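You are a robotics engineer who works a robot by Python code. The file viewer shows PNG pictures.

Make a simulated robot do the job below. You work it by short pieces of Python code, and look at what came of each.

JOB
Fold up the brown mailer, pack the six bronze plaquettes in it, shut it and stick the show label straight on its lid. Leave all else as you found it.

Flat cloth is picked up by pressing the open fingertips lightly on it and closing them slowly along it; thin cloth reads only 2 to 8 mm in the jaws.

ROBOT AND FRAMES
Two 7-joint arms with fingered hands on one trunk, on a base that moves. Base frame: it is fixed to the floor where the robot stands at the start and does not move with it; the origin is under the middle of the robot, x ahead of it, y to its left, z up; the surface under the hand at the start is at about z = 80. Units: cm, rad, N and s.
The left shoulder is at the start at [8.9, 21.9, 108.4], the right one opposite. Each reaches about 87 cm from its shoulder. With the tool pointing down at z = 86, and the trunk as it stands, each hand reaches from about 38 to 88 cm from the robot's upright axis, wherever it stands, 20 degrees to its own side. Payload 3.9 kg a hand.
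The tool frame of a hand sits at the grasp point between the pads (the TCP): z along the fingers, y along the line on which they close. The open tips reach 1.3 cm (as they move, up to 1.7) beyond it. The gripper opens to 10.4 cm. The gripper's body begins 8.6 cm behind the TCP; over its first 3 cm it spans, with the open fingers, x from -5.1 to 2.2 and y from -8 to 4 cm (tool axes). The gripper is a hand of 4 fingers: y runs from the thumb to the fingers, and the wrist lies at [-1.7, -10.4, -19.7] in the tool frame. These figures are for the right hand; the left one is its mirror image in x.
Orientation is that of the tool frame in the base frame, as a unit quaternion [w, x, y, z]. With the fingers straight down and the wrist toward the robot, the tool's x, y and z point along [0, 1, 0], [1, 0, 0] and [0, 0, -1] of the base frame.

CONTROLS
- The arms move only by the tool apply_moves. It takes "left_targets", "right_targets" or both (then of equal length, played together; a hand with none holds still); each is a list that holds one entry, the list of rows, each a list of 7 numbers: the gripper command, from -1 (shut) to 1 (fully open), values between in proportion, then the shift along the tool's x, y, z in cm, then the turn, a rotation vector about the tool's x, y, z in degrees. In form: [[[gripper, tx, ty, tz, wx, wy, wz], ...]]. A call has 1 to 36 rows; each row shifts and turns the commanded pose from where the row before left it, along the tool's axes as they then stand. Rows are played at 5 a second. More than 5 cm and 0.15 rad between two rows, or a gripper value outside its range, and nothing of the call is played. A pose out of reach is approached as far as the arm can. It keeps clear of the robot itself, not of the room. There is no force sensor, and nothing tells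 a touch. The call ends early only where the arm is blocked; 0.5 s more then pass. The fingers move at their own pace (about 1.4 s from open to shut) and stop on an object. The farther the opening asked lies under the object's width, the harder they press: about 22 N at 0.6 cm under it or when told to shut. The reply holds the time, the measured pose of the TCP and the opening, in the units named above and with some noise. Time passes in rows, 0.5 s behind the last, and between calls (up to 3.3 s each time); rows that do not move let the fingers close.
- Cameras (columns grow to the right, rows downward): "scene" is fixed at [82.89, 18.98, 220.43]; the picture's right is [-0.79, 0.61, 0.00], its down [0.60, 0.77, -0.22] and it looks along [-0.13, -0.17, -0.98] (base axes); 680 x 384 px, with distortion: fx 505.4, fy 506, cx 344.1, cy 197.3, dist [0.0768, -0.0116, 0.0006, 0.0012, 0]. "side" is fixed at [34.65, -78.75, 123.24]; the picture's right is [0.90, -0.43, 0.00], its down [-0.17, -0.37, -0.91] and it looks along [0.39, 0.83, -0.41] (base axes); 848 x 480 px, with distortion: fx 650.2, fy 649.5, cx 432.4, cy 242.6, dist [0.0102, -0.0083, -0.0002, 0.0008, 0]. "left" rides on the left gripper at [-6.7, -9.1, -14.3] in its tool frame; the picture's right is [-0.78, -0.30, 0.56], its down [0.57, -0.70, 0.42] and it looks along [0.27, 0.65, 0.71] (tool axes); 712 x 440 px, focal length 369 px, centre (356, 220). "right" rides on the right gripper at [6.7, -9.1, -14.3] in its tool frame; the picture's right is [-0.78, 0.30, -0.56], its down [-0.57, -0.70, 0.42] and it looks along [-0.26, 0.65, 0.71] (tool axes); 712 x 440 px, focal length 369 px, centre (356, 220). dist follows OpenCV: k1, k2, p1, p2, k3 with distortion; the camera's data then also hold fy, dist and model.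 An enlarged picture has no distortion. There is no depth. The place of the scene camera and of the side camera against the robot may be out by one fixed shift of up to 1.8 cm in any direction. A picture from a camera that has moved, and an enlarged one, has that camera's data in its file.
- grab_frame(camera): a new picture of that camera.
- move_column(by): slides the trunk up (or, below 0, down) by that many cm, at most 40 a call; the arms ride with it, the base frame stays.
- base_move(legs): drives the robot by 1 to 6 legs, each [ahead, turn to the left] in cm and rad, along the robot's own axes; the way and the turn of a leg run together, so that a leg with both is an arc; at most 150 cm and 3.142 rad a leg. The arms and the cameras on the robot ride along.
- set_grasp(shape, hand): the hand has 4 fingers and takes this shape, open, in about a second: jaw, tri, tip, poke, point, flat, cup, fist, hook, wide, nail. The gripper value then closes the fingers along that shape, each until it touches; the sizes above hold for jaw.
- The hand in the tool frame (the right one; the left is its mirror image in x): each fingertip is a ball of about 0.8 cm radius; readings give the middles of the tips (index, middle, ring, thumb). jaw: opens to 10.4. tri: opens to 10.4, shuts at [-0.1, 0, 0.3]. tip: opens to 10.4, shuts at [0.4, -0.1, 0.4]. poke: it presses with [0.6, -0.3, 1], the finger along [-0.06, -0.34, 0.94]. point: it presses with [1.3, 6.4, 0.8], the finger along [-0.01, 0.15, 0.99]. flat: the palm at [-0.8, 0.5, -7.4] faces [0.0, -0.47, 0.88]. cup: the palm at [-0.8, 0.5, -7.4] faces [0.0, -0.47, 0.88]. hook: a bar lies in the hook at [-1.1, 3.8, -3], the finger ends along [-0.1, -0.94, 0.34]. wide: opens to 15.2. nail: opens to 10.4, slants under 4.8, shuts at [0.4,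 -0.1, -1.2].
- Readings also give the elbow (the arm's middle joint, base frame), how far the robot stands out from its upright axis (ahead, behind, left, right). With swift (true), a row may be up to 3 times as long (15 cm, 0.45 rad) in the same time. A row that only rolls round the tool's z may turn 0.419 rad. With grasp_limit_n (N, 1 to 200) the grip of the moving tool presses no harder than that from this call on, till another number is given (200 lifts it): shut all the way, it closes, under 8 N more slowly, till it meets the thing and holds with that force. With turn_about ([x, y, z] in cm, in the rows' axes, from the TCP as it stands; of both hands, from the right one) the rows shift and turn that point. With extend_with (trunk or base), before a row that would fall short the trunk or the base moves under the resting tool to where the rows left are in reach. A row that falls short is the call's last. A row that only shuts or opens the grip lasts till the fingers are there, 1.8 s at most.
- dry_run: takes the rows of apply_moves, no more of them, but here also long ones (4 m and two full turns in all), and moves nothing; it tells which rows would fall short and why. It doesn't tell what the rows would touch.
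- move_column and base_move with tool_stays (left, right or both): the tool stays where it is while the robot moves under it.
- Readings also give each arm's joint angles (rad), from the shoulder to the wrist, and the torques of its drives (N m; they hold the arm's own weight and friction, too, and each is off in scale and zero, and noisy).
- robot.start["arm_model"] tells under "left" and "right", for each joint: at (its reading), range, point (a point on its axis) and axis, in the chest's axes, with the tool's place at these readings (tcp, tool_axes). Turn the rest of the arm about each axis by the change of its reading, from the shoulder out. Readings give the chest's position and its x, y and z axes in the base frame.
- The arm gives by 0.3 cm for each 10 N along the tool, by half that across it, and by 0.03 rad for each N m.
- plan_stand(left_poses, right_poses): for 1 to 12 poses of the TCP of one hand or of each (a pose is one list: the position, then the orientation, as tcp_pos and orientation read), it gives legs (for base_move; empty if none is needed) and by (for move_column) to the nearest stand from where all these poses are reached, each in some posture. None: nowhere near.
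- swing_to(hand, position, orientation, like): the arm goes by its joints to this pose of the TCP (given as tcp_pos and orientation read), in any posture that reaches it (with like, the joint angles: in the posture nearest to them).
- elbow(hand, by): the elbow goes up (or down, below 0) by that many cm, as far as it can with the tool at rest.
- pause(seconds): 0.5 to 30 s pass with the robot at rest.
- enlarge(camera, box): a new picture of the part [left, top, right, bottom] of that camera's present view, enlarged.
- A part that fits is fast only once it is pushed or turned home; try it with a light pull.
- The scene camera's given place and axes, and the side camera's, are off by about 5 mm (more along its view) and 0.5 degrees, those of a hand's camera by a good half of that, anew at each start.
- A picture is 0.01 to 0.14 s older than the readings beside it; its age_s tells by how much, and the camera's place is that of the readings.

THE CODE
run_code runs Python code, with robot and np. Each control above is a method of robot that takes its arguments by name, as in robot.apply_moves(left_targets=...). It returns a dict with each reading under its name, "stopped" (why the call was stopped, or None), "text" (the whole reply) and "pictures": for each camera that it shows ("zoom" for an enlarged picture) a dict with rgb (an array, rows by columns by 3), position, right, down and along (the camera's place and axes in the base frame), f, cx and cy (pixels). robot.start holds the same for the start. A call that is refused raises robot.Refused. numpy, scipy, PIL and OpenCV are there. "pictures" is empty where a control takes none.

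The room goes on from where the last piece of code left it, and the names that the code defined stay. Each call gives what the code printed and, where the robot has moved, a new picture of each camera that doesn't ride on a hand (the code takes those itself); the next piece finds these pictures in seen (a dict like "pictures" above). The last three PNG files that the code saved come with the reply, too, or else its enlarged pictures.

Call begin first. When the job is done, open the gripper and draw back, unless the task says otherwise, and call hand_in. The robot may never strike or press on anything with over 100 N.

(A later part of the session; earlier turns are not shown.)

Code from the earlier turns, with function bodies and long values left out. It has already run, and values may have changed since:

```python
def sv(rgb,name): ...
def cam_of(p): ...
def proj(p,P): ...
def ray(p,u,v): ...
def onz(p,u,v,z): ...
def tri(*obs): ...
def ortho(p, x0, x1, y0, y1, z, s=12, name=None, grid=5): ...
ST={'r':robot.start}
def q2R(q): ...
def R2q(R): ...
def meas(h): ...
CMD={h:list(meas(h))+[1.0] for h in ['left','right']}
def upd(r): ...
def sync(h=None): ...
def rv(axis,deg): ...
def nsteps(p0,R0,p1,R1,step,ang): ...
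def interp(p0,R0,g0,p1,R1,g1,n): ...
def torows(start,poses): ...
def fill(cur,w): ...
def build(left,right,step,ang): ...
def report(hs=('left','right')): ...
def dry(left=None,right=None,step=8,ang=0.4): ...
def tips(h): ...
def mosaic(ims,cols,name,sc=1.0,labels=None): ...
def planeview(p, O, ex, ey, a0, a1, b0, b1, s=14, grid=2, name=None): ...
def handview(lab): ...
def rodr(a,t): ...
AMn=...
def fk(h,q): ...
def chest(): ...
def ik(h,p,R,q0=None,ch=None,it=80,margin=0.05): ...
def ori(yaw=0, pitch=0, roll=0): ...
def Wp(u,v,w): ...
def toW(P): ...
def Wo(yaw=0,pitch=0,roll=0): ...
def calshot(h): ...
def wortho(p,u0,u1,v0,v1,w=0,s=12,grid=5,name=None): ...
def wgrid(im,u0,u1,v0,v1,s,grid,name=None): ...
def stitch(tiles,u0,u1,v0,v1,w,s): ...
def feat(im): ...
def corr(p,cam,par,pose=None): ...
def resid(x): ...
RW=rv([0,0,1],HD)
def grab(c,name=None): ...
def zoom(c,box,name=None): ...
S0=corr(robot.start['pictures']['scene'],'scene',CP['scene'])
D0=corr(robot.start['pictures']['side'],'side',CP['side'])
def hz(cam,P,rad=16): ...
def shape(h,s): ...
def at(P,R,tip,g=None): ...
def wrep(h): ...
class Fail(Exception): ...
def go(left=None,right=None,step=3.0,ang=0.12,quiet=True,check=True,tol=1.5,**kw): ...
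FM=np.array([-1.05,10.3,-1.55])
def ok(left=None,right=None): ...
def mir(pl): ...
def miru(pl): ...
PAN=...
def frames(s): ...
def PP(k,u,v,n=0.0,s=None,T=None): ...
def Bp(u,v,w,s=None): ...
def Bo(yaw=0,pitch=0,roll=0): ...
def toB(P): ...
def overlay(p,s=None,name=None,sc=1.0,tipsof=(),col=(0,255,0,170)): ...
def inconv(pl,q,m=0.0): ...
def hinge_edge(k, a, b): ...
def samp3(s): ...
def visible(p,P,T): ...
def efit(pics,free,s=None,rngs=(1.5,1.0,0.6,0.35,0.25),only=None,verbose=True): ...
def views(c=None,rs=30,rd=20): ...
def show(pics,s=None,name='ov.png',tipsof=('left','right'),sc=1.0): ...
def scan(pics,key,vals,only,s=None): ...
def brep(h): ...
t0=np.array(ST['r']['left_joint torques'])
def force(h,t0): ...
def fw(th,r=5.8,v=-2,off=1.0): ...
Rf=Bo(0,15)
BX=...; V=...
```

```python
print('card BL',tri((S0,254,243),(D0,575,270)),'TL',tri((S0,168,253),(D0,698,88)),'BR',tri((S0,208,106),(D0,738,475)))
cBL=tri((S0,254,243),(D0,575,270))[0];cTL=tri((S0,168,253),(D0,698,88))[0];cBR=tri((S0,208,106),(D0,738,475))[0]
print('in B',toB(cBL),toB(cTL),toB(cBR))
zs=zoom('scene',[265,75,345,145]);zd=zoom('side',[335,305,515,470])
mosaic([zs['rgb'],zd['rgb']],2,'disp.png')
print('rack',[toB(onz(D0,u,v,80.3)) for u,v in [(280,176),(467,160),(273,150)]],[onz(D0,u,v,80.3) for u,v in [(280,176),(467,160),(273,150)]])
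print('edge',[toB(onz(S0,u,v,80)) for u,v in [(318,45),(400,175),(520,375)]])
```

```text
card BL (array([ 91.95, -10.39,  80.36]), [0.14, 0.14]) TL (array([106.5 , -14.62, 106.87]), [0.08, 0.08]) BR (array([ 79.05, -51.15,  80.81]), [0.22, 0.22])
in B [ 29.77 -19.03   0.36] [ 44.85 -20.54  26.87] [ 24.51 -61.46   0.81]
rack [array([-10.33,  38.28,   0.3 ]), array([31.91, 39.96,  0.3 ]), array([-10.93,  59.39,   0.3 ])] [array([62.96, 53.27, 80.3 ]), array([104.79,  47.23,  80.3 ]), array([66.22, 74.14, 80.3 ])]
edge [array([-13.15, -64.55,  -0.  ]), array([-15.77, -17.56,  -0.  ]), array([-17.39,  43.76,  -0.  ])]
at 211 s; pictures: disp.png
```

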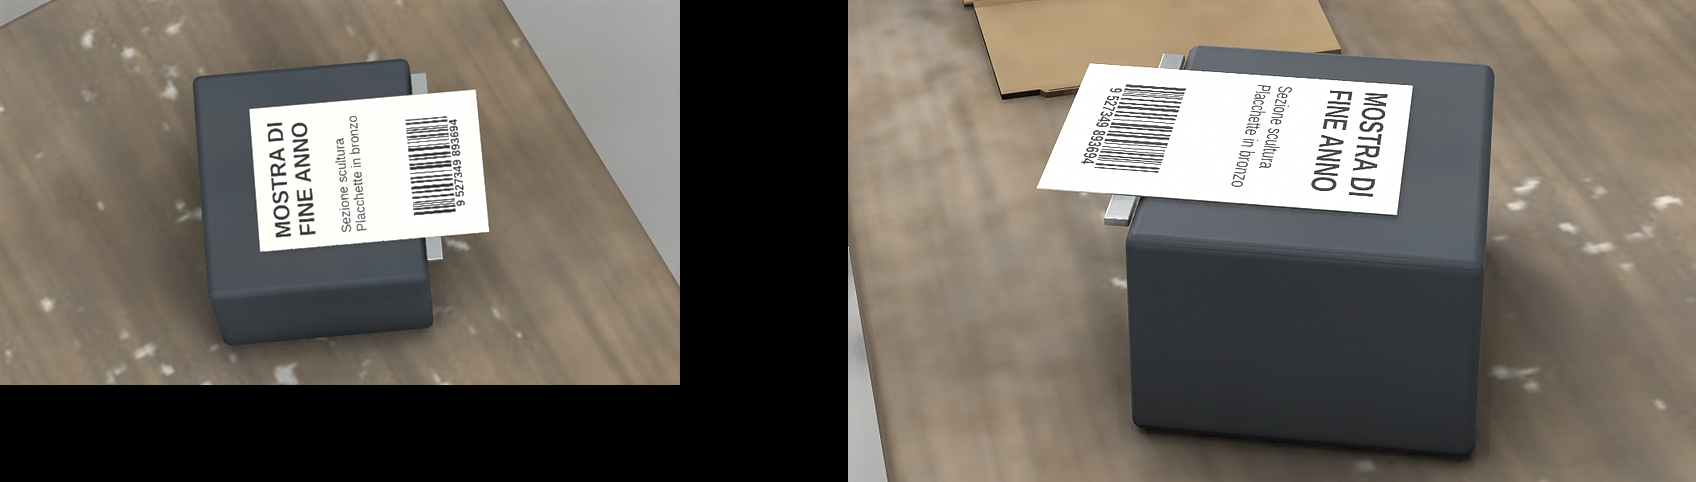

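```python
LBL=[tri((zs,a[0],a[1]),(zd,b[0]-848,b[1])) for a,b in [((250,108),(1397,214)),((260,251),(1413,85)),((489,232),(1090,64)),((476,90),(1038,188))]]
for X,e in LBL: print(X,e,toB(X))
LBL=np.array([x[0] for x in LBL]);print(np.linalg.norm(LBL-np.roll(LBL,-1,0),axis=1))
DISP=np.array([onz(zs,u,v,LBL[0,2]-0.15) for u,v in [(193,76),(210,298),(430,280),(408,59)]]);print(DISP,toB(DISP))
cTR=cTL+cBR-cBL
RACK=np.array([[62.96,53.27,83.5],[104.79,47.23,83.5],[108,68,83.5],[66.22,74.14,83.5]])
OBST={'card':np.array([cBL,cTL,cTR,cBR]),'dispTop':DISP,'label':LBL,'rack':RACK}
for i in range(4):
    a,b=DISP[i],DISP[(i+1)%4];OBST['disp%d'%i]=np.array([a,b,[b[0],b[1],80],[a[0],a[1],80]])
def pdist(Q,poly):
    poly=np.asarray(poly);n=np.cross(poly[1]-poly[0],poly[-1]-poly[0]);n/=np.linalg.norm(n)
    h=(Q-poly[0])@n;F=Q-h[:,None]*n;a=poly;e=np.roll(poly,-1,0)-a
    c=np.einsum('ijk,k->ij',np.cross(e[None],F[:,None]-a[None]),n);ins=(c>=0).all(1)|(c<=0).all(1)
    t=np.clip(((Q[:,None]-a[None])*e[None]).sum(2)/(e*e).sum(1),0,1);d=np.linalg.norm(Q[:,None]-(a[None]+t[...,None]*e[None]),axis=2).min(1)
    return np.where(ins,np.abs(h),d)
def handpts(h,sh,g=1.0):
    S=[]
    def seg(n,a,b,r0,r1=None,k=3):
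        r1=r0 if r1 is None else r1
        for t in np.linspace(0,1,k): S.append((n,np.array(a,float)*(1-t)+np.array(b,float)*t,r0*(1-t)+r1*t))
    f=(g+1)/2;L=lambda a,b:np.array(a,float)*(1-f)+np.array(b,float)*f
    MC={'idx':(1.0,3.0,-7.7),'mid':(-1.15,3.3,-7.7),'ring':(-3.35,2.9,-7.9)}
    jaw={'idx':[L((0.9,3.6,-3.2),(1.1,5.9,-4.2)),L((0.8,1.9,-1.2),(1.2,6.2,-1.6)),L((0.7,0.8,0.4),(1.2,5.9,0.3))],
         'mid':[L((-1.1,3.7,-3.1),(-1.1,6.3,-4.2)),L((-1.1,2,-1.1),(-1.1,6.5,-1.5)),L((-1.1,0.8,0.4),(-1.1,6,0.4))],
         'ring':[L((-3.2,3.4,-3.4),(-3.4,5.7,-4.4)),L((-3.1,1.9,-1.4),(-3.5,6.1,-1.8)),L((-3,0.8,0),(-3.5,6,0))],
         'th':[L((0.2,-3.1,-5.2),(0.2,-4.6,-5.4)),L((0.1,-2,-2.2),(0.1,-5.7,-2.4)),L((0,-0.9,0.3),(0,-6,0.1))]}
    curl={'mid':[(-1.1,3,-3),(-1.1,-0.2,-3.1),(-1.1,-0.5,-4.8)],'ring':[(-3.2,2.6,-3.3),(-3.1,-0.4,-3.6),(-3,-0.8,-5.4)]}
    F=dict(jaw)
    if sh in('tip','nail','point','poke'): F.update(curl)
    if sh=='nail' and f<0.47: F['idx']=[(1,3.8+4*f,-3.6-2*f),(0.9,2.6+4.5*f,-1.9),(0.8,0.5+5.5*f,-1.2)];F['th']=[(0.2,-3.7-2.5*f,-5.3),(0.1,-2.9-5.2*f,-2.1),(0,-0.8-5.2*f,-1.3)]
    if sh=='point': F['idx']=[(1.2,5.1,-4.4),(1.25,5.9,-2),(1.3,6.3,0)];F['th']=[(1.8,-1.8,-5.5),(2.2,0.6,-3.8),(2,3.1,-2.7)]
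    if sh=='poke': F['idx']=[(0.9,2.8,-3.4),(0.7,0.2,-2),(0.6,-0.55,0.15)];F['th']=[(0.8,-3.3,-5.3),(1.4,-1.5,-3.2),(1.7,0.2,-3.3)]
    if sh=='flat': F={'idx':[(1.35,6.3,-5.2),(1.5,8,-3.6),(1.65,9.2,-2)],'mid':[(-1.1,7,-5.2),(-1.1,9,-3.3),(-1.05,10.3,-1.55)],'ring':[(-3.6,6.2,-5.3),(-3.75,8,-3.5),(-3.85,9.1,-1.8)],'th':[(2.6,0.5,-7.3),(3.7,3.1,-5.8),(4.4,5.3,-4.5)]}
    if sh=='wide': F={'idx':[(1.3,6.7,-5),(1.4,7.8,-3.3),(1.5,8.2,-1.5)],'mid':[(-1.1,7,-5),(-1.1,8.1,-3.1),(-1.1,8.4,-1.3)],'ring':[(-3.5,6.6,-5.2),(-3.6,7.8,-3.4),(-3.7,8.3,-1.7)],'th':[(0.2,-5,-5.6),(0.1,-6.4,-2.8),(0,-8.3,-1.5)]}
    for k in ['idx','mid','ring']:
        a,b,c=F[k];seg(k,MC[k],a,1.05,k=4);seg(k,a,b,1.0,0.9);seg(k,b,c,0.9,0.8);S[-1]=(k+'Tip',)+S[-1][1:]
        seg('palm',(MC[k][0]*0.85,-5,-12),(MC[k][0],2.2,-8.4),1.7,1.4,6)
    a,b,c=F['th'];seg('th',(0.4,-2.8,-9.3),a,1.7,1.3,4);seg('th',a,b,1.15,1.0);seg('th',b,c,1.0,0.8);S[-1]=('thTip',)+S[-1][1:]
    seg('wrist',(-1.7,-6.6,-14.4),(-1.7,-10.4,-19.7),3.6,5.0,4)
    seg('cam',(6.7,-9.3,-14.6),(7.2,-10.3,-15.6),2.2,k=2);seg('cam',(1,-7.8,-16),(6.7,-10,-16),0.9,k=4)
    N=np.array([s[0] for s in S]);P=np.array([s[1] for s in S]);r=np.array([s[2] for s in S])
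    if h=='left': P=P*[-1,1,1]
    return N,P,r
def clear(h,pose,sh,s=None,thr=0.5,g=None,skip=(),other=None):
    p,R=pose[0],pose[1];g=(pose[2] if len(pose)>2 and pose[2] is not None else CMD[h][2]) if g is None else g
    N,P,r=handpts(h,sh,g);Q=p+P@R.T;T=frames(s or BX);out={}
    polys={k:np.array([PP(k,u,v,T=T) for u,v in PAN[k][3]]) for k in PAN};polys.update(OBST)
    D={k:pdist(Q,pl)-r-(0.17 if k in PAN else 0) for k,pl in polys.items() if k not in skip}
    ontab=(Q[:,0]+r>48.4+0.1355*Q[:,1]);D['table']=np.where(ontab,Q[:,2]-80-r,9)
    if other:
        h2,(p2,R2,g2),sh2=other;N2,P2,r2=handpts(h2,sh2,g2);Q2=p2+P2@R2.T
        D['OTHER']=(np.linalg.norm(Q[:,None]-Q2[None],axis=2)-r2[None]).min(1)-r-1.0
    for k,d in D.items():
        for n in set(N[d<(thr if k in PAN or k=='table' else thr+1.5)]): out[f'{n}-{k}']=round(float(d[N==n].min()),1)
    return dict(sorted(out.items(),key=lambda x:x[1]))
print(clear('left',meas('left'),'jaw'),clear('right',meas('right'),'flat',thr=6))
```

```text
[ 59.51 -36.7   87.74] [0.06, 0.06] [  2.67 -50.82   7.74]
[ 63.67 -30.21  87.73] [0.04, 0.04] [  5.57 -43.68   7.73]
[ 53.94 -24.    87.67] [0.02, 0.02] [ -5.12 -39.35   7.67]
[ 49.81 -30.49  87.67] [0.05, 0.05] [ -8.   -46.48   7.67]
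[ 7.71 11.54  7.69 11.52]
[[ 60.68 -39.91  87.59]
 [ 67.07 -29.77  87.59]
 [ 57.8  -23.8   87.59]
 [ 51.46 -33.97  87.59]] [[  4.4  -53.76   7.59]
 [  8.84 -42.63   7.59]
 [ -1.37 -38.45   7.59]
 [ -5.75 -49.6    7.59]]
{'midTip-base': -0.1, 'idxTip-base': -0.1, 'thTip-base': -0.1, 'midTip-table': 0.2, 'thTip-table': 0.2, 'ringTip-base': 0.3, 'idxTip-table': 0.3} {'midTip-table': 5.2, 'ringTip-table': 5.5, 'idxTip-table': 5.7}
at 211 s; pictures: none, as the robot has not moved
```

```python
def stand_chest(adv,side=0,cz=None,dh=0):
    c,C=chest();c=c+C[:,0]*adv+C[:,1]*side
    if cz: c=np.array([c[0],c[1],cz])
    return c,rv([0,0,1],dh)@C
SEEDS=[np.array(s) for s in ([0.9,1.0,-0.6,1.8,1.1,-1.5,0.6],[1.0,0.6,-1.0,1.3,1.8,-1.0,-0.8],[0.0,0.5,-0.7,2.0,-0.2,-1.0,0.6],[1.3,1.4,-1.0,1.6,1.5,-1.2,0.0])]
def margin(h,pose,ch):
    best=-9
    for s0 in SEEDS:
        q,e,a,P=ik(h,pose[0],pose[1],q0=s0,ch=ch,it=40,margin=0.0)
        m=np.minimum(q-AMn[h]['rng'][:,0],AMn[h]['rng'][:,1]-q);m[3]=min(m[3],q[3]-0.3)
        best=max(best,m.min() if e<0.3 and a<1 else -e/10-a/50)
        if best>0.25:break
    return best
FML=FM*[-1,1,1]
poses=[('right',(Bp(-7.5,0,5),Bo(0,0))),('right',(Bp(-7.5,0,16),Bo(0,-15))),('right',(Bp(-3.8,0,1.5),Bo(90,0))),('right',(Bp(3,0,1.5),Bo(90,0))),
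 ('left',at(Bp(17,8,1.2),Bo(-90,15),FML)),('left',at(Bp(17,22,1.2),Bo(-90,15),FML)),('left',at(Bp(10,3,6),Bo(-120,10),FML)),('left',at(Bp(5,3,6),Bo(-120,0),FML))]
for adv in [8,14,20]:
    for cz in [107,115,123]:
        print(adv,cz,np.array([margin(h,p,stand_chest(adv,0,cz)) for h,p in poses]))
print(toB(chest()[0]))
```

```text
8 107 [ 0.29  0.44  0.7   0.65  0.31 -0.18 -0.3   0.36]
8 115 [ 0.4   0.42  0.79  0.74 -0.2  -0.42 -0.41  0.44]
8 123 [ 0.56  0.47  0.88  0.63 -0.46 -0.69 -0.61  0.23]
14 107 [0.11 0.24 0.57 0.7  0.68 0.48 0.33 0.43]
14 115 [0.34 0.23 0.66 0.79 0.72 0.41 0.38 0.51]
14 123 [ 0.41  0.27  0.81  0.87  0.21 -0.24 -0.14  0.58]
20 107 [0.08 0.06 0.34 0.61 0.75 0.54 0.41 0.49]
20 115 [0.22 0.04 0.43 0.7  0.81 0.59 0.47 0.57]
20 123 [0.28 0.1  0.58 0.85 0.85 0.58 0.52 0.65]
[-64.98  10.96  35.16]
at 211 s; pictures: none, as the robot has not moved
```

```python
go(left=[(Bp(1.5,1.5,4),)],step=1.5)
go(left=[(Bp(4,6,16),),(Bp(8,28,18),Bo(-60))],right=[(Bp(-18,-8,16),Bo(0,0))])
shape('right','jaw');shape('left','flat')
upd(robot.base_move(legs=[[14,0]]));sync();print(ST['r']['robot x, y, heading'],ST['r']['stopped'])
Rg=Bo(0,-6);Pg=PP('F',-12.9,0.5)
print(clear('right',(Pg,Rg,-0.2),'jaw'))
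go(right=[(Pg+[0,0,8],Rg,-0.2)],left=[at(Bp(17,27,10),Bo(-90,15),FML)]);go(right=[(Pg,Rg,-0.2)],step=1.5);brep('right');report()
V=views(Bp(0,0,3),24,16);BX=efit(V,['u','v','yaw','F'],rngs=(0.6,0.3));show(V,sc=0.8)
```

```text
[17.54, 31.22, -0.369] None
{}
right tcpB [-7.3   0.48  4.91] err [ 0.17 -0.02 -0.13] w 4.19 tipsB [[-4.4, 1.4, 4.1], [-4.5, -0.7, 4.2], [-4.4, -2.8, 4.6], [-10.3, 0.5, 5.0]]
left tcp [88.56 46.6  85.8 ] err [ 0.08 -0.18 -0.04] rot err [-0.2  0.2 -0.1] w 0.01 q [ 0.92  1.07 -0.77  0.79  2.25 -1.51 -1.61]
right tcp [59.05 15.55 84.91] err [ 0.16 -0.05 -0.13] rot err [ 0.   0.1 -0.1] w 4.19 q [ 0.34  0.3  -0.87  2.16  0.06 -1.75  0.85]
{'u': 2.47, 'v': -0.8, 'yaw': 10.2, 'F': 96.1} n [272, 270] med 0.033
at 226 s; pictures: scene, side, ov.png
```

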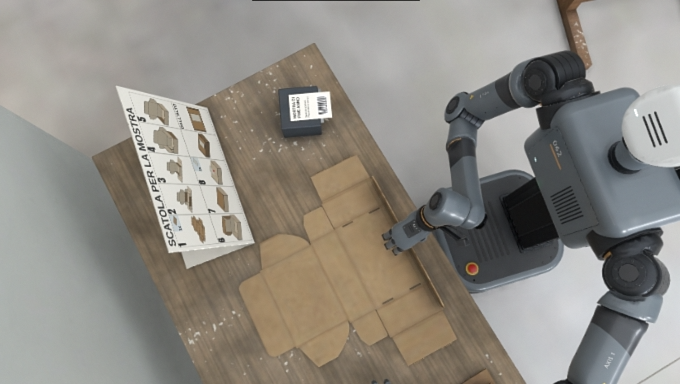

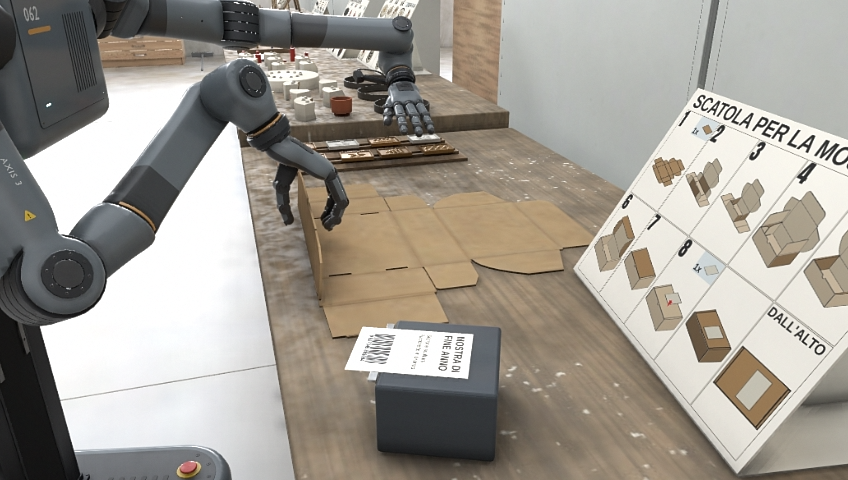

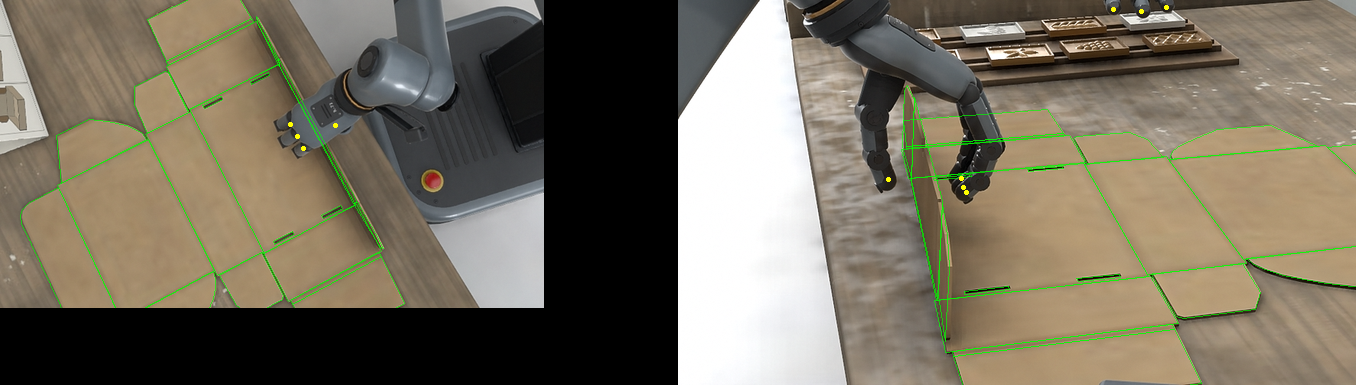

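```python
go(right=[(None,None,-1)],grasp_limit_n=18);go(right=[(None,None,-1)]);brep('right')
B0=dict(BX)
go(right=[(Pg+Bp(0,0,5)-Bp(0,0,0),Bo(0,-11)),(Pg+Bp(0,1.5,11)-Bp(0,0,0),Bo(0,-17))],step=1.2);brep('right')
V=views(Bp(8,0,3),32,22)
s=dict(BX);s.update(w=7.5,pitch=18,B=8,Lid=8,v=s['v']+1,F=90,u=s['u']-1.5)
s=efit(V,['u','v','w','yaw','pitch','roll','F','B','Lid','T'],s=s,rngs=(3,2,1.5,1,0.6,0.3));show(V,s,sc=0.8)
```

```text
right tcpB [-7.29  0.5   4.93] err [ 0.18  0.   -0.11] w 0.0 tipsB [[-6.7, 1.1, 4.6], [-6.7, -0.6, 4.4], [-6.8, -2.6, 4.9], [-8.1, 0.5, 4.7]]
right tcpB [-7.2   1.87 16.03] err [ 0.27 -0.13 -0.01] w 0.0 tipsB [[-6.7, 2.6, 15.5], [-6.8, 0.8, 15.4], [-6.7, -1.1, 15.9], [-8.1, 1.9, 16.0]]
{'u': 1.05, 'v': -0.21, 'w': 9.31, 'yaw': 4.4, 'pitch': 15.1, 'roll': -1.2, 'F': 92.8, 'B': 0.3, 'Lid': 2.2, 'T': -0.6} n [347, 347] med 0.021
at 231 s; pictures: scene, side, ov.png
```

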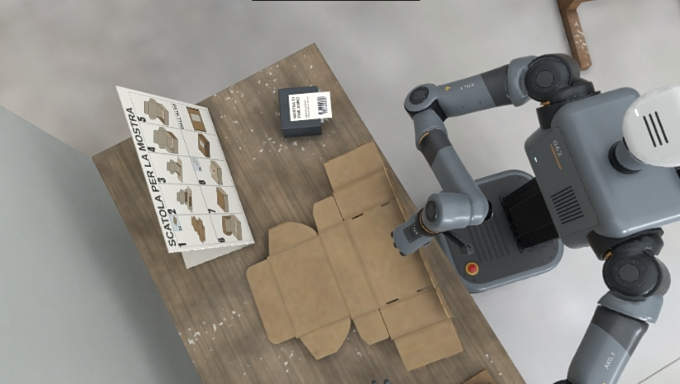

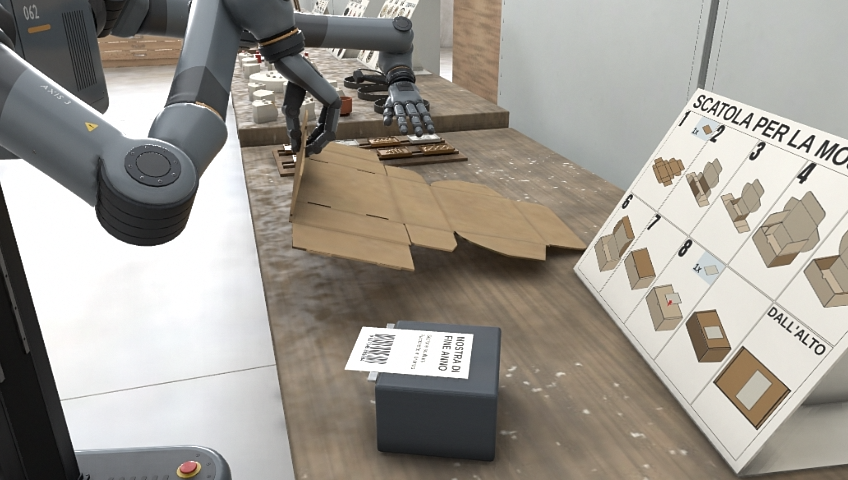

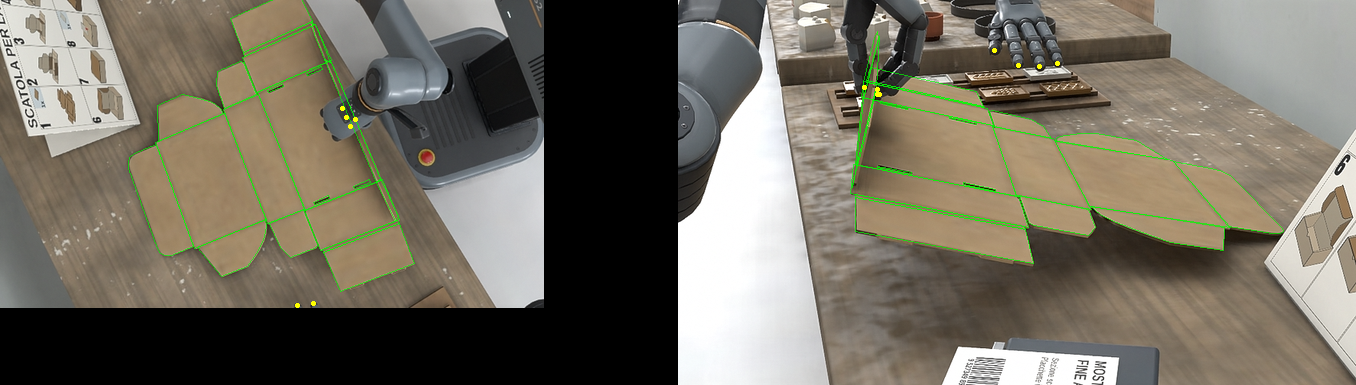

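```python
go(right=[(CMD['right'][0]+RW@[-1,0,0],rv([0,0,1],9)@CMD['right'][1])],step=0.7,ang=0.04)
V=views(Bp(8,0,3),32,22)
s['yaw']+=6;s['v']+=0.8;s['u']-=1
s=efit(V,['u','v','w','yaw','pitch','roll','F','B','Lid','T'],s=s,rngs=(3,2,1.5,1,0.6,0.3));show(V,s,sc=0.8)
def flatframe(s):
    f=dict(s);f.update(w=0,pitch=0,roll=0);return f
BX=flatframe(s)
for v in [24,18,13,9,6]:
    ps=at(Bp(16,v,1.3),Bo(-90,17),FML);print(v,clear('left',ps,'flat',s),ok(left=[at(Bp(16,27,2),Bo(-90,17),FML),ps]))
```

```text
{'u': 0.01, 'v': -0.27, 'w': 9.26, 'yaw': 5.1, 'pitch': 14.9, 'roll': -2.6, 'F': 86.8, 'B': 0.3, 'Lid': 2.5, 'T': -0.2} n [345, 329] med 0.022
24 {'th-rack': 0.0, 'ringTip-table': 0.4, 'midTip-table': 0.5, 'palm-rack': 1.4, 'wrist-rack': 1.5} n=4 left hand would fall short: row 2, 3 (row 2: the arm is stretched; short by 0.7 cm and 0.017 rad; the last pose is in reach with the trunk moved by -5.0 cm; with extend_w
18 {'ringTip-table': 0.4, 'midTip-table': 0.5, 'wrist-rack': 2.0} n=6 left hand would fall short: row 2, 3 (row 2: the arm is stretched; short by 0.7 cm and 0.017 rad; another posture of the arm reaches the last pose; with extend_with the r
13 {'idx-BL': -0.4, 'ring-DL': -0.1, 'ringTip-table': 0.4, 'mid-BL': 0.5, 'midTip-table': 0.5} n=7 left hand would fall short: row 2, 3 (row 2: the arm is stretched; short by 0.7 cm and 0.017 rad; another posture of the arm reaches the last pose; with extend_with the r
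9 {'idx-BL': -1.1, 'palm-BL': -1.0, 'ring-DL': -1.0, 'mid-DL': -0.4, 'th-BL': -0.2, 'mid-BL': 0.2, 'ringTip-table': 0.4, 'mid-B': 0.5, 'midTip-table': 0.5} n=8 left hand would fall short: row 2, 3 (row 2: the arm is stretched; short by 0.7 cm and 0.017 rad; another posture of the arm reaches the last pose; with extend_with the r
6 {'th-BL': -1.3, 'idx-BL': -1.2, 'ring-DL': -1.2, 'palm-BL': -1.1, 'mid-DL': -1.1, 'ring-Lid': -0.7, 'mid-Lid': -0.7, 'mid-B': -0.2, 'idx-B': -0.1, 'palm-DL': -0.1, 'cam-L3': -0.1, 'mid-BL': -0.0, 'ringTip-table': 0.4, 'midTip-table': 0.5} n=9 left hand would fall short: row 2, 3 (row 2: the arm is stretched; short by 0.7 cm and 0.017 rad; another posture of the arm reaches the last pose; with extend_with the r
at 232 s; pictures: scene, side, ov.png
```

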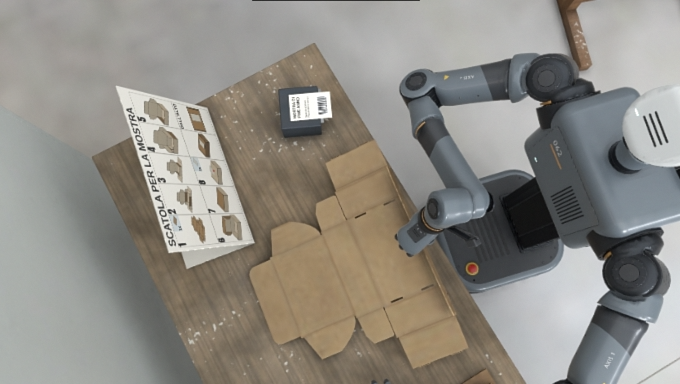

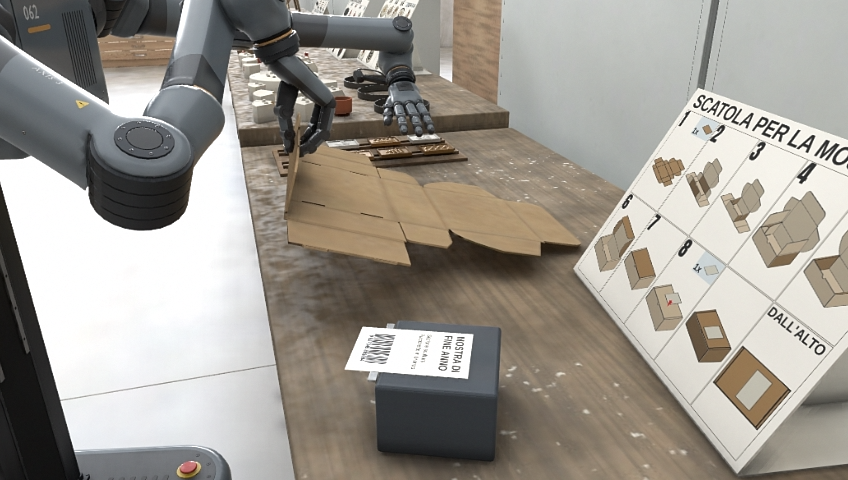

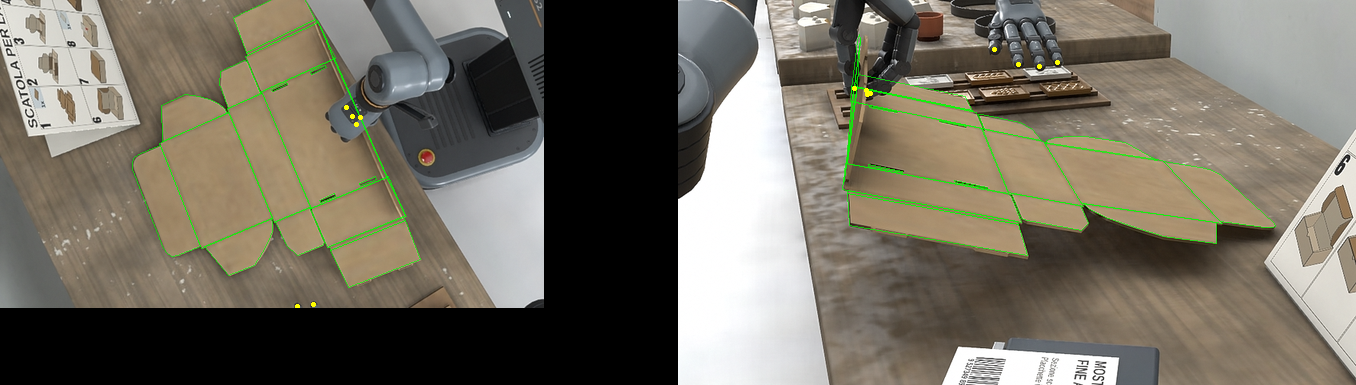

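```python
path=[at(Bp(15,23,8),Bo(-78,5),FML),at(Bp(15,22,1.6),Bo(-78,6),FML),at(Bp(15,16,1.5),Bo(-78,13),FML),at(Bp(15,7,1.4),Bo(-78,15),FML)]
for ps in path: print(clear('left',ps,'flat',s))
print(ok(left=path))
go(left=path[:2],step=2);go(left=path[2:],step=1.2);brep('left')
V=views(Bp(8,0,3),32,22)
s=efit(V,['u','v','w','yaw','pitch','roll','F','B','Lid','T'],s=s,rngs=(2,1.5,1,0.6,0.3));show(V,s,sc=0.8)
```

```text
{}
{}
{'mid-BL': -0.2, 'idx-BL': 0.1}
{'palm-BL': -1.4, 'th-BL': -1.1, 'mid-BL': -1.1, 'ring-DL': -1.1, 'idx-BL': -0.9, 'cam-L3': -0.9, 'mid-B': -0.5, 'ring-BL': -0.2, 'ring-Lid': 0.0, 'mid-Lid': 0.1, 'idx-B': 0.2, 'ring-B': 0.3, 'mid-DL': 0.3}
OK
left tcpB [12.32 15.99 -2.92] err [ 0.33 -0.13 -0.16] w 0.01 tipsB [[12.5, 7.2, 1.9], [15.4, 6.8, 1.8], [18.0, 8.3, 1.8], [9.2, 11.1, 3.1]]
{'u': -0.02, 'v': -0.39, 'w': 9.49, 'yaw': 3.0, 'pitch': 13.9, 'roll': -0.2, 'F': 87.7, 'B': 0.7, 'Lid': -0.9, 'T': -0.2} n [320, 301] med 0.021
at 237 s; pictures: scene, side, ov.png
```

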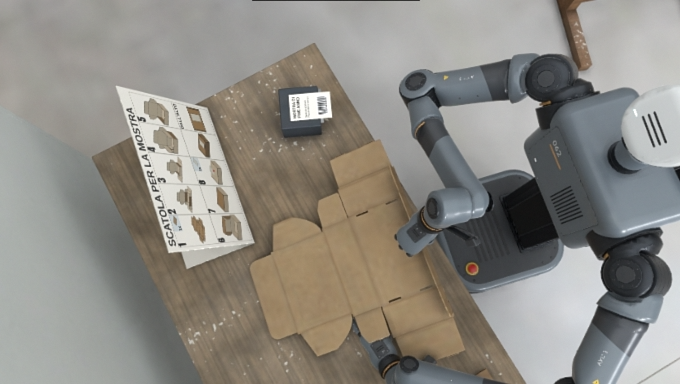

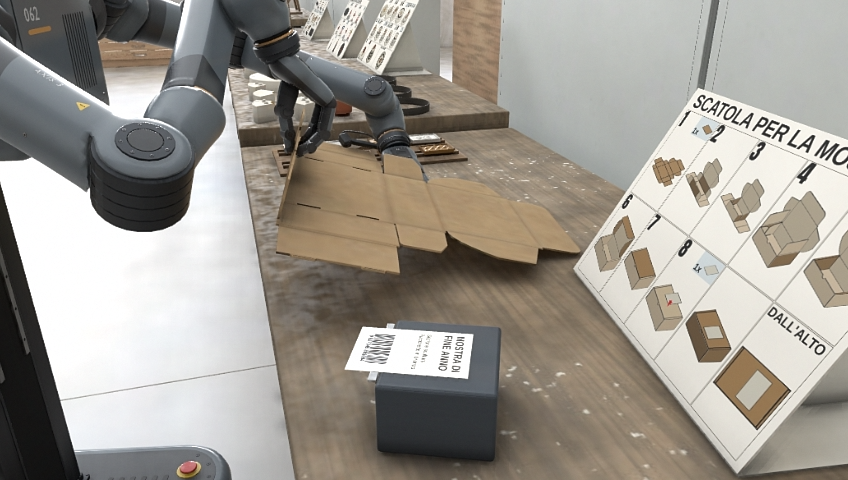

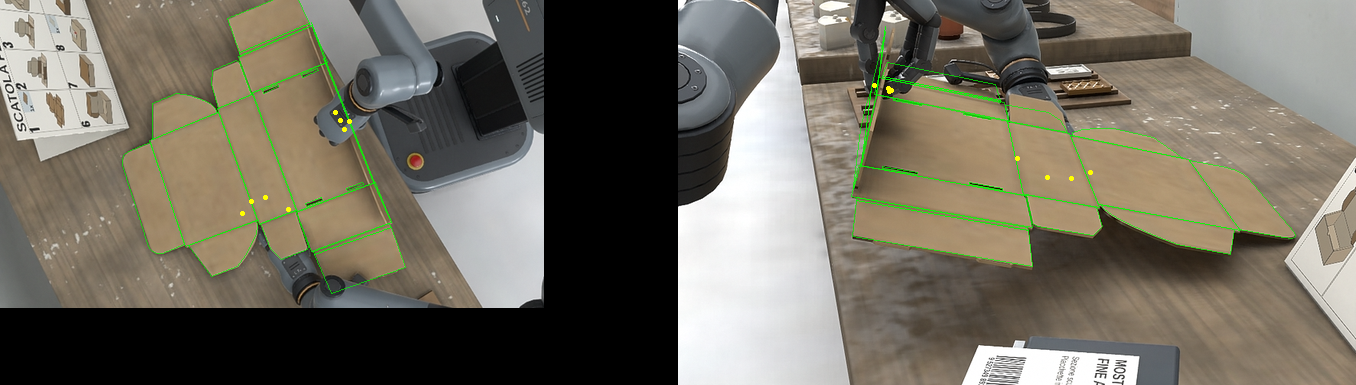

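```python
BX=flatframe(s)
pr,Rr,_=CMD['right'];print(toB(pr))
upd(robot.move_column(by=-4,tool_stays='both'));print(ST['r']['chest position']);sync()
lp=[at(Bp(19,7,1.6),Bo(-84,15),FML),at(Bp(21,5,1.6),Bo(-86,15),FML)]
rp=[(Bp(-6.3,0.3,11),Bo(3,-8)),(Bp(-8.0,0.3,5.2),Bo(3,3))]
print(ok(left=lp,right=rp))
go(left=lp,right=rp,step=1.0);brep('left');brep('right')
V=views(Bp(8,0,3),32,22)
s.update(w=1.5,pitch=-10,F=96,u=s['u']-0.5)
s=efit(V,['u','v','w','yaw','pitch','roll','F','B','Lid','T','DL','BL'],s=s,rngs=(3,2,1.5,1,0.6,0.3));show(V,s,sc=0.8)
```

```text
[-6.21  0.55 16.04]
[17.53, 31.17, 111.4]
OK
left tcpB [19.15 14.42 -2.53] err [-0.14 -0.03  0.03] w 0.01 tipsB [[18.1, 5.7, 2.3], [20.9, 4.8, 1.9], [23.5, 6.0, 2.1], [15.3, 10.0, 3.5]]
right tcpB [-8.04  0.07  5.12] err [-0.04 -0.23 -0.08] w 0.0 tipsB [[-7.4, 0.8, 4.8], [-7.5, -1.0, 4.7], [-7.8, -2.8, 5.3], [-8.8, -0.0, 4.8]]
{'u': -0.0, 'v': -1.83, 'w': 2.09, 'yaw': -5.4, 'pitch': -12.6, 'roll': 0.3, 'F': 95.2, 'B': -3.4, 'Lid': 1.6, 'T': -2.1, 'DL': 5.1, 'BL': 19.5} n [352, 321] med 0.032
at 242 s; pictures: scene, side, ov.png
```

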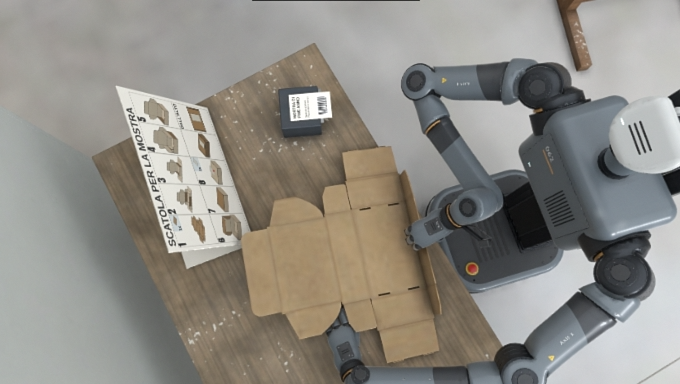

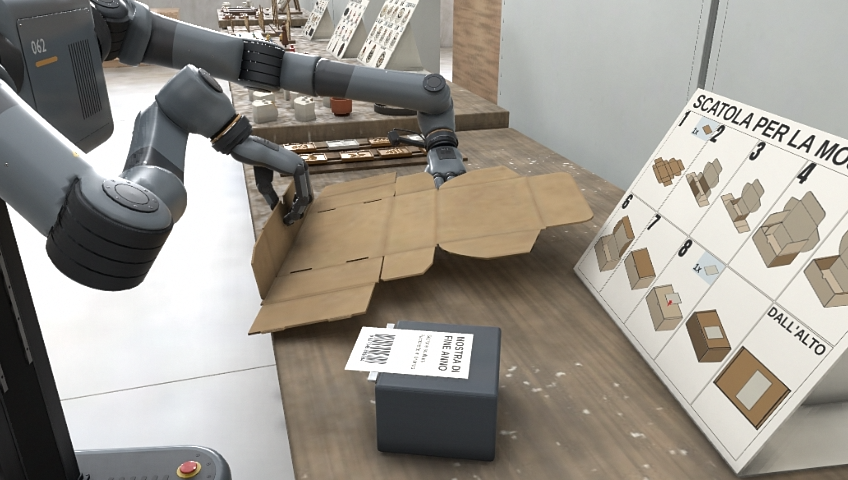

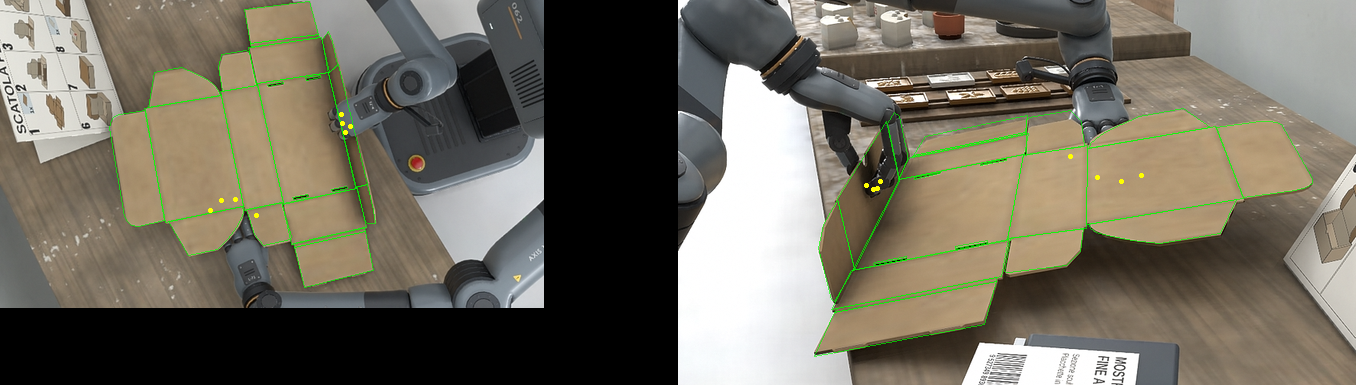

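```python
lp=[at(Bp(20,5,5.5),Bo(-84,26),FML),at(Bp(19,3,9),Bo(-84,37),FML),at(Bp(19,-3,9),Bo(-84,37),FML)]
rp=[(None,Bo(3,6)),(Bp(-8.8,0.3,5.2),Bo(3,13)),(None,)]
for ps in lp: print(clear('left',ps,'flat',s,skip=list(PAN)))
print(ok(left=lp,right=rp))
go(left=lp,right=rp,step=1.0,ang=0.06);brep('left');brep('right')
V=views(Bp(8,0,5),32,24)
s.update(w=3,pitch=-22,u=s['u']-0.5,BL=5)
s=efit(V,['u','v','w','yaw','pitch','roll','F','B','Lid','T','DL','BL'],s=s,rngs=(3,2,1.5,1,0.6,0.3));show(V,s,sc=0.8)
```

```text
{}
{}
{}
OK
left tcpB [16.96  4.22  1.48] err [-0.23  0.08 -0.08] w 0.01 tipsB [[15.9, -2.1, 9.1], [18.9, -2.9, 8.8], [21.5, -1.7, 9.2], [13.1, 2.2, 8.6]]
right tcpB [-8.92  0.16  5.09] err [-0.12 -0.14 -0.11] w 0.0 tipsB [[-8.2, 0.9, 4.9], [-8.3, -0.9, 4.8], [-8.6, -2.8, 5.3], [-9.6, 0.1, 4.6]]
{'u': -0.73, 'v': -1.82, 'w': 3.76, 'yaw': -5.3, 'pitch': -24.8, 'roll': 0.8, 'F': 98.8, 'B': -2.5, 'Lid': -0.0, 'T': -0.3, 'DL': 5.6, 'BL': 3.9} n [343, 341] med 0.037
at 245 s; pictures: scene, side, ov.png
```

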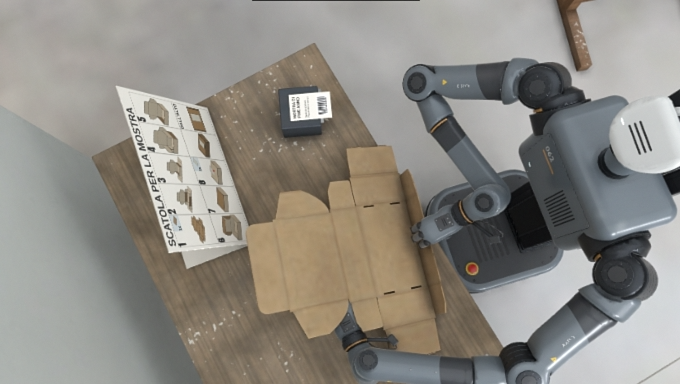

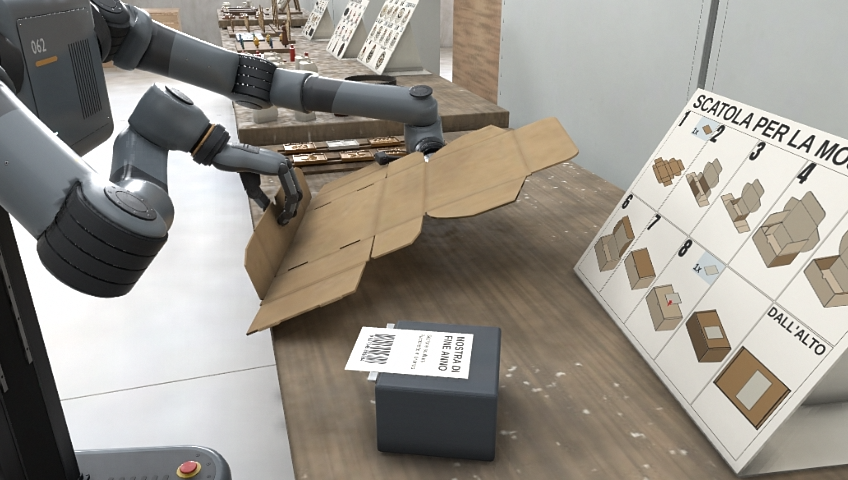

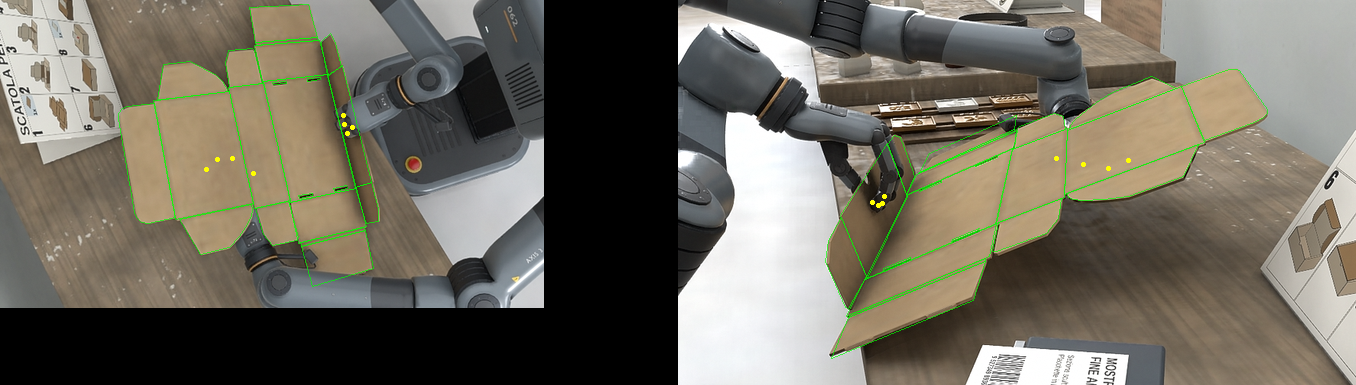

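```python
lp=[at(Bp(22,1,9.5),Bo(-92,35),FML)]
for ps in lp: print(clear('left',ps,'flat',s,skip=list(PAN)))
print(ok(left=lp))
go(left=lp,right=[(None,Bo(6,13))],step=0.7,ang=0.04);brep('left');report()
V=views(Bp(8,0,5),32,24)
s=efit(V,['u','v','w','yaw','pitch','roll','F','B','Lid','T','DL','BL','L1'],s=s,rngs=(3,2,1.5,1,0.6,0.3));show(V,s,sc=0.8)
print(clear('left',meas('left'),'flat',s))
```

```text
{}
n=2 left hand would fall short: row 2 (row 2: the arm is stretched; short by 1.4 cm and 0.035 rad; the last pose is in reach with the trunk moved by -5.0 cm; with extend_with
Traceback (most recent call last):
  File "code35", line 5, in <module>
    go(left=lp,right=[(None,Bo(6,13))],step=0.7,ang=0.04);brep('left');report()
    ~~^^^^^^^^^^^^^^^^^^^^^^^^^^^^^^^^^^^^^^^^^^^^^^^^^^^
  File "code16", line 9, in go
    if 'every row is in reach' not in r['text']: raise Fail(f'DRY n={len(idx)} '+r['text'].split('\n')[0]+' | '+' '.join(l for l in r['text'].split('\n')[1:] if 'short' in l))
                                                 ^^^^^^^^^^^^^^^^^^^^^^^^^^^^^^^^^^^^^^^^^^^^^^^^^^^^^^^^^^^^^^^^^^^^^^^^^^^^^^^^^^^^^^^^^^^^^^^^^^^^^^^^^^^^^^^^^^^^^^^^^^^^^^
Fail: DRY n=9 left hand would fall short: row 8, 9 (row 8: the arm is stretched; short by 0.7 cm and 0.017 rad; the last pose is in reach with the trunk moved by -5.0 cm; with extend_with the robot looks for a place from which the rows are in reach) |
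at 245 s; pictures: scene, side
```

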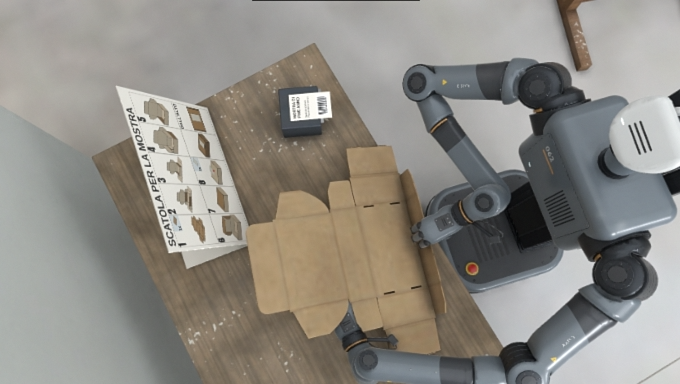

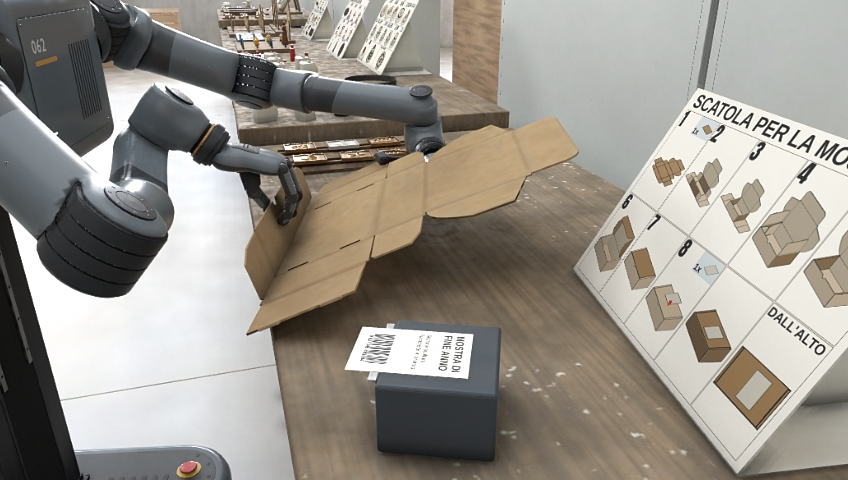

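```python
lp=[at(Bp(19.5,1.5,10),Bo(-85,33),FML)]
go(left=lp,right=[(None,Bo(6,13))],step=0.7,ang=0.04);brep('left');report()
V=views(Bp(8,0,5),32,24)
s=efit(V,['u','v','w','yaw','pitch','roll','F','B','Lid','T','DL','BL','L1'],s=s,rngs=(3,2,1.5,1,0.6,0.3));show(V,s,sc=0.8)
print(clear('left',meas('left'),'flat',s))
```

```text
left tcpB [17.43  9.08  3.04] err [-0.35 -0.09 -0.05] w 0.01 tipsB [[16.3, 2.3, 10.2], [19.2, 1.5, 9.9], [21.9, 2.6, 10.4], [13.5, 6.7, 10.0]]
left tcp [83.34 18.37 83.04] err [-0.36  0.02 -0.05] rot err [-0.3 -0.3 -0. ] w 0.01 q [ 0.92  0.78 -0.76  1.06  2.33 -1.12 -1.43]
right tcp [55.52 17.84 84.99] err [-0.16 -0.14 -0.21] rot err [-0.3  0.1  0.1] w 0.0 q [ 0.84  0.76 -1.47  2.45 -0.   -1.67  1.61]
{'u': -0.68, 'v': -1.08, 'w': 4.09, 'yaw': -0.4, 'pitch': -27.0, 'roll': 0.8, 'F': 97.9, 'B': -1.5, 'Lid': -1.7, 'T': 3.2, 'DL': 6.2, 'BL': 4.0, 'L1': -1.3} n [359, 345] med 0.034
{'palm-DL': -0.4, 'idx-Lid': 0.0, 'idx-DL': 0.0, 'thTip-B': 0.2, 'th-B': 0.3, 'th-BL': 0.5}
at 247 s; pictures: scene, side, ov.png
```

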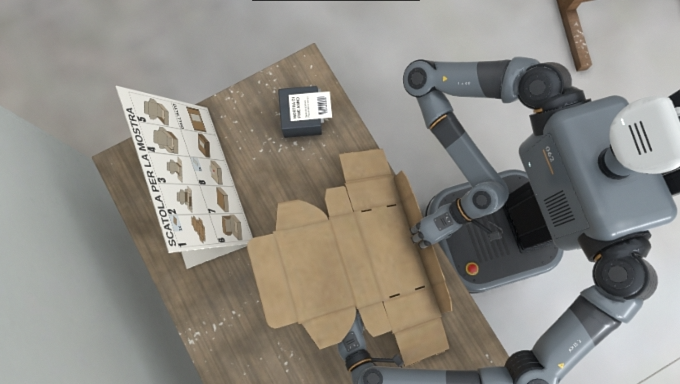

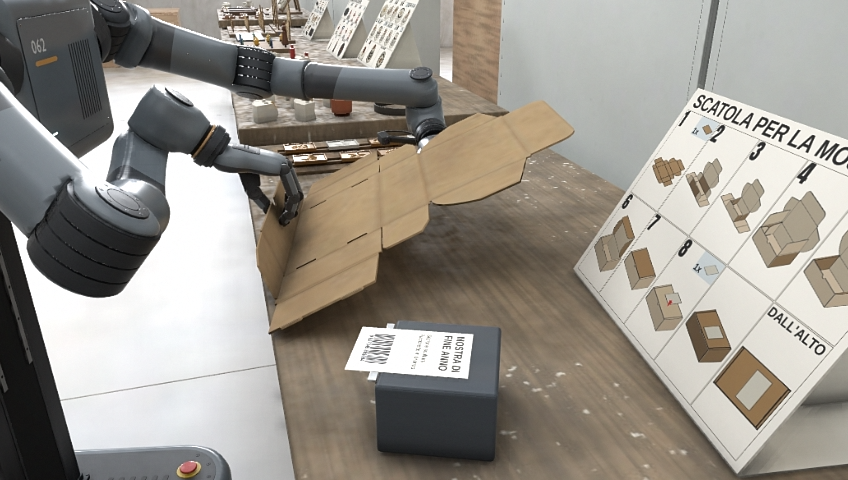

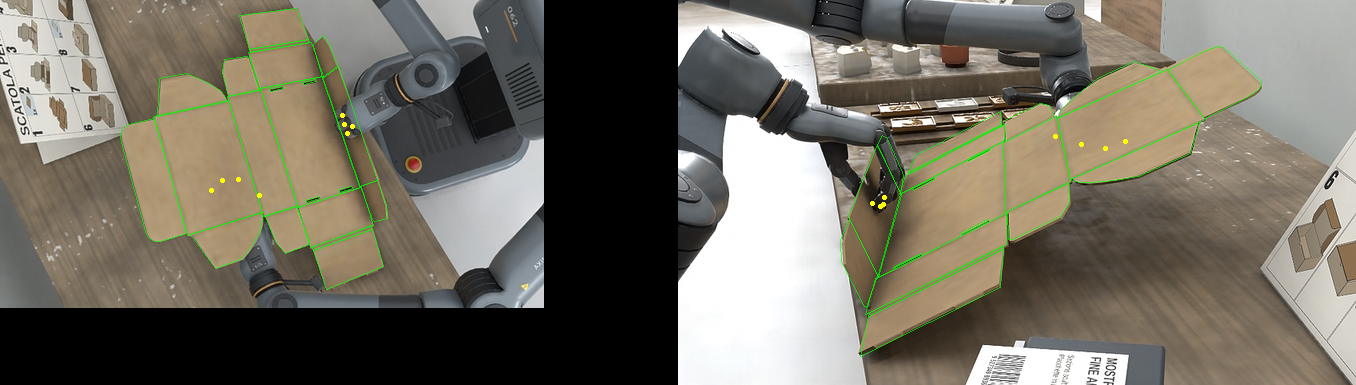

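```python
def hold_front(s,w=1.5,g=0.95,v=1.1,dp=0):
    R,t=frames(s)['base'];return (Bp(-4.7,v,w,s),R@ori(0,dp),g)
ps=hold_front(s,3.2,dp=-8);print(clear('right',ps,'jaw',s))
mid=(0.5*(CMD['right'][0]+ps[0]),None,0.0)
print(ok(right=[mid,ps]))
go(right=[(None,None,-0.7)]);V=views(Bp(8,0,5),32,24)
s=efit(V,['u','v','w','yaw','pitch','roll','F','B','Lid','T'],s=s,rngs=(2,1,0.6,0.3))
ps=hold_front(s,3.2,dp=-8)
go(right=[(0.5*(CMD['right'][0]+ps[0]),None,0.3),ps],step=0.5);go(right=[(None,)]);brep('right')
V=views(Bp(8,0,5),32,24)
s=efit(V,['u','v','w','yaw','pitch','roll','F','B','Lid','T'],s=s,rngs=(2,1,0.6,0.3));show(V,s,sc=0.8)
```

```text
{}
OK
{'u': -0.86, 'v': -1.16, 'w': 4.5, 'yaw': -0.1, 'pitch': -24.0, 'roll': 3.3, 'F': 93.7, 'B': -2.7, 'Lid': -0.3, 'T': 1.5} n [357, 325] med 0.033
right tcpB [-6.39  0.34  5.31] err [-0.02 -0.15 -0.27] w 9.58 tipsB [[-0.7, 1.4, 6.7], [-0.8, -1.0, 6.5], [-0.9, -3.4, 6.8], [-12.0, 0.5, 3.5]]
{'u': -0.83, 'v': -1.18, 'w': 4.5, 'yaw': -0.1, 'pitch': -24.3, 'roll': 3.4, 'F': 93.1, 'B': -2.8, 'Lid': -0.9, 'T': 2.8} n [356, 341] med 0.034
at 251 s; pictures: scene, side, ov.png
```

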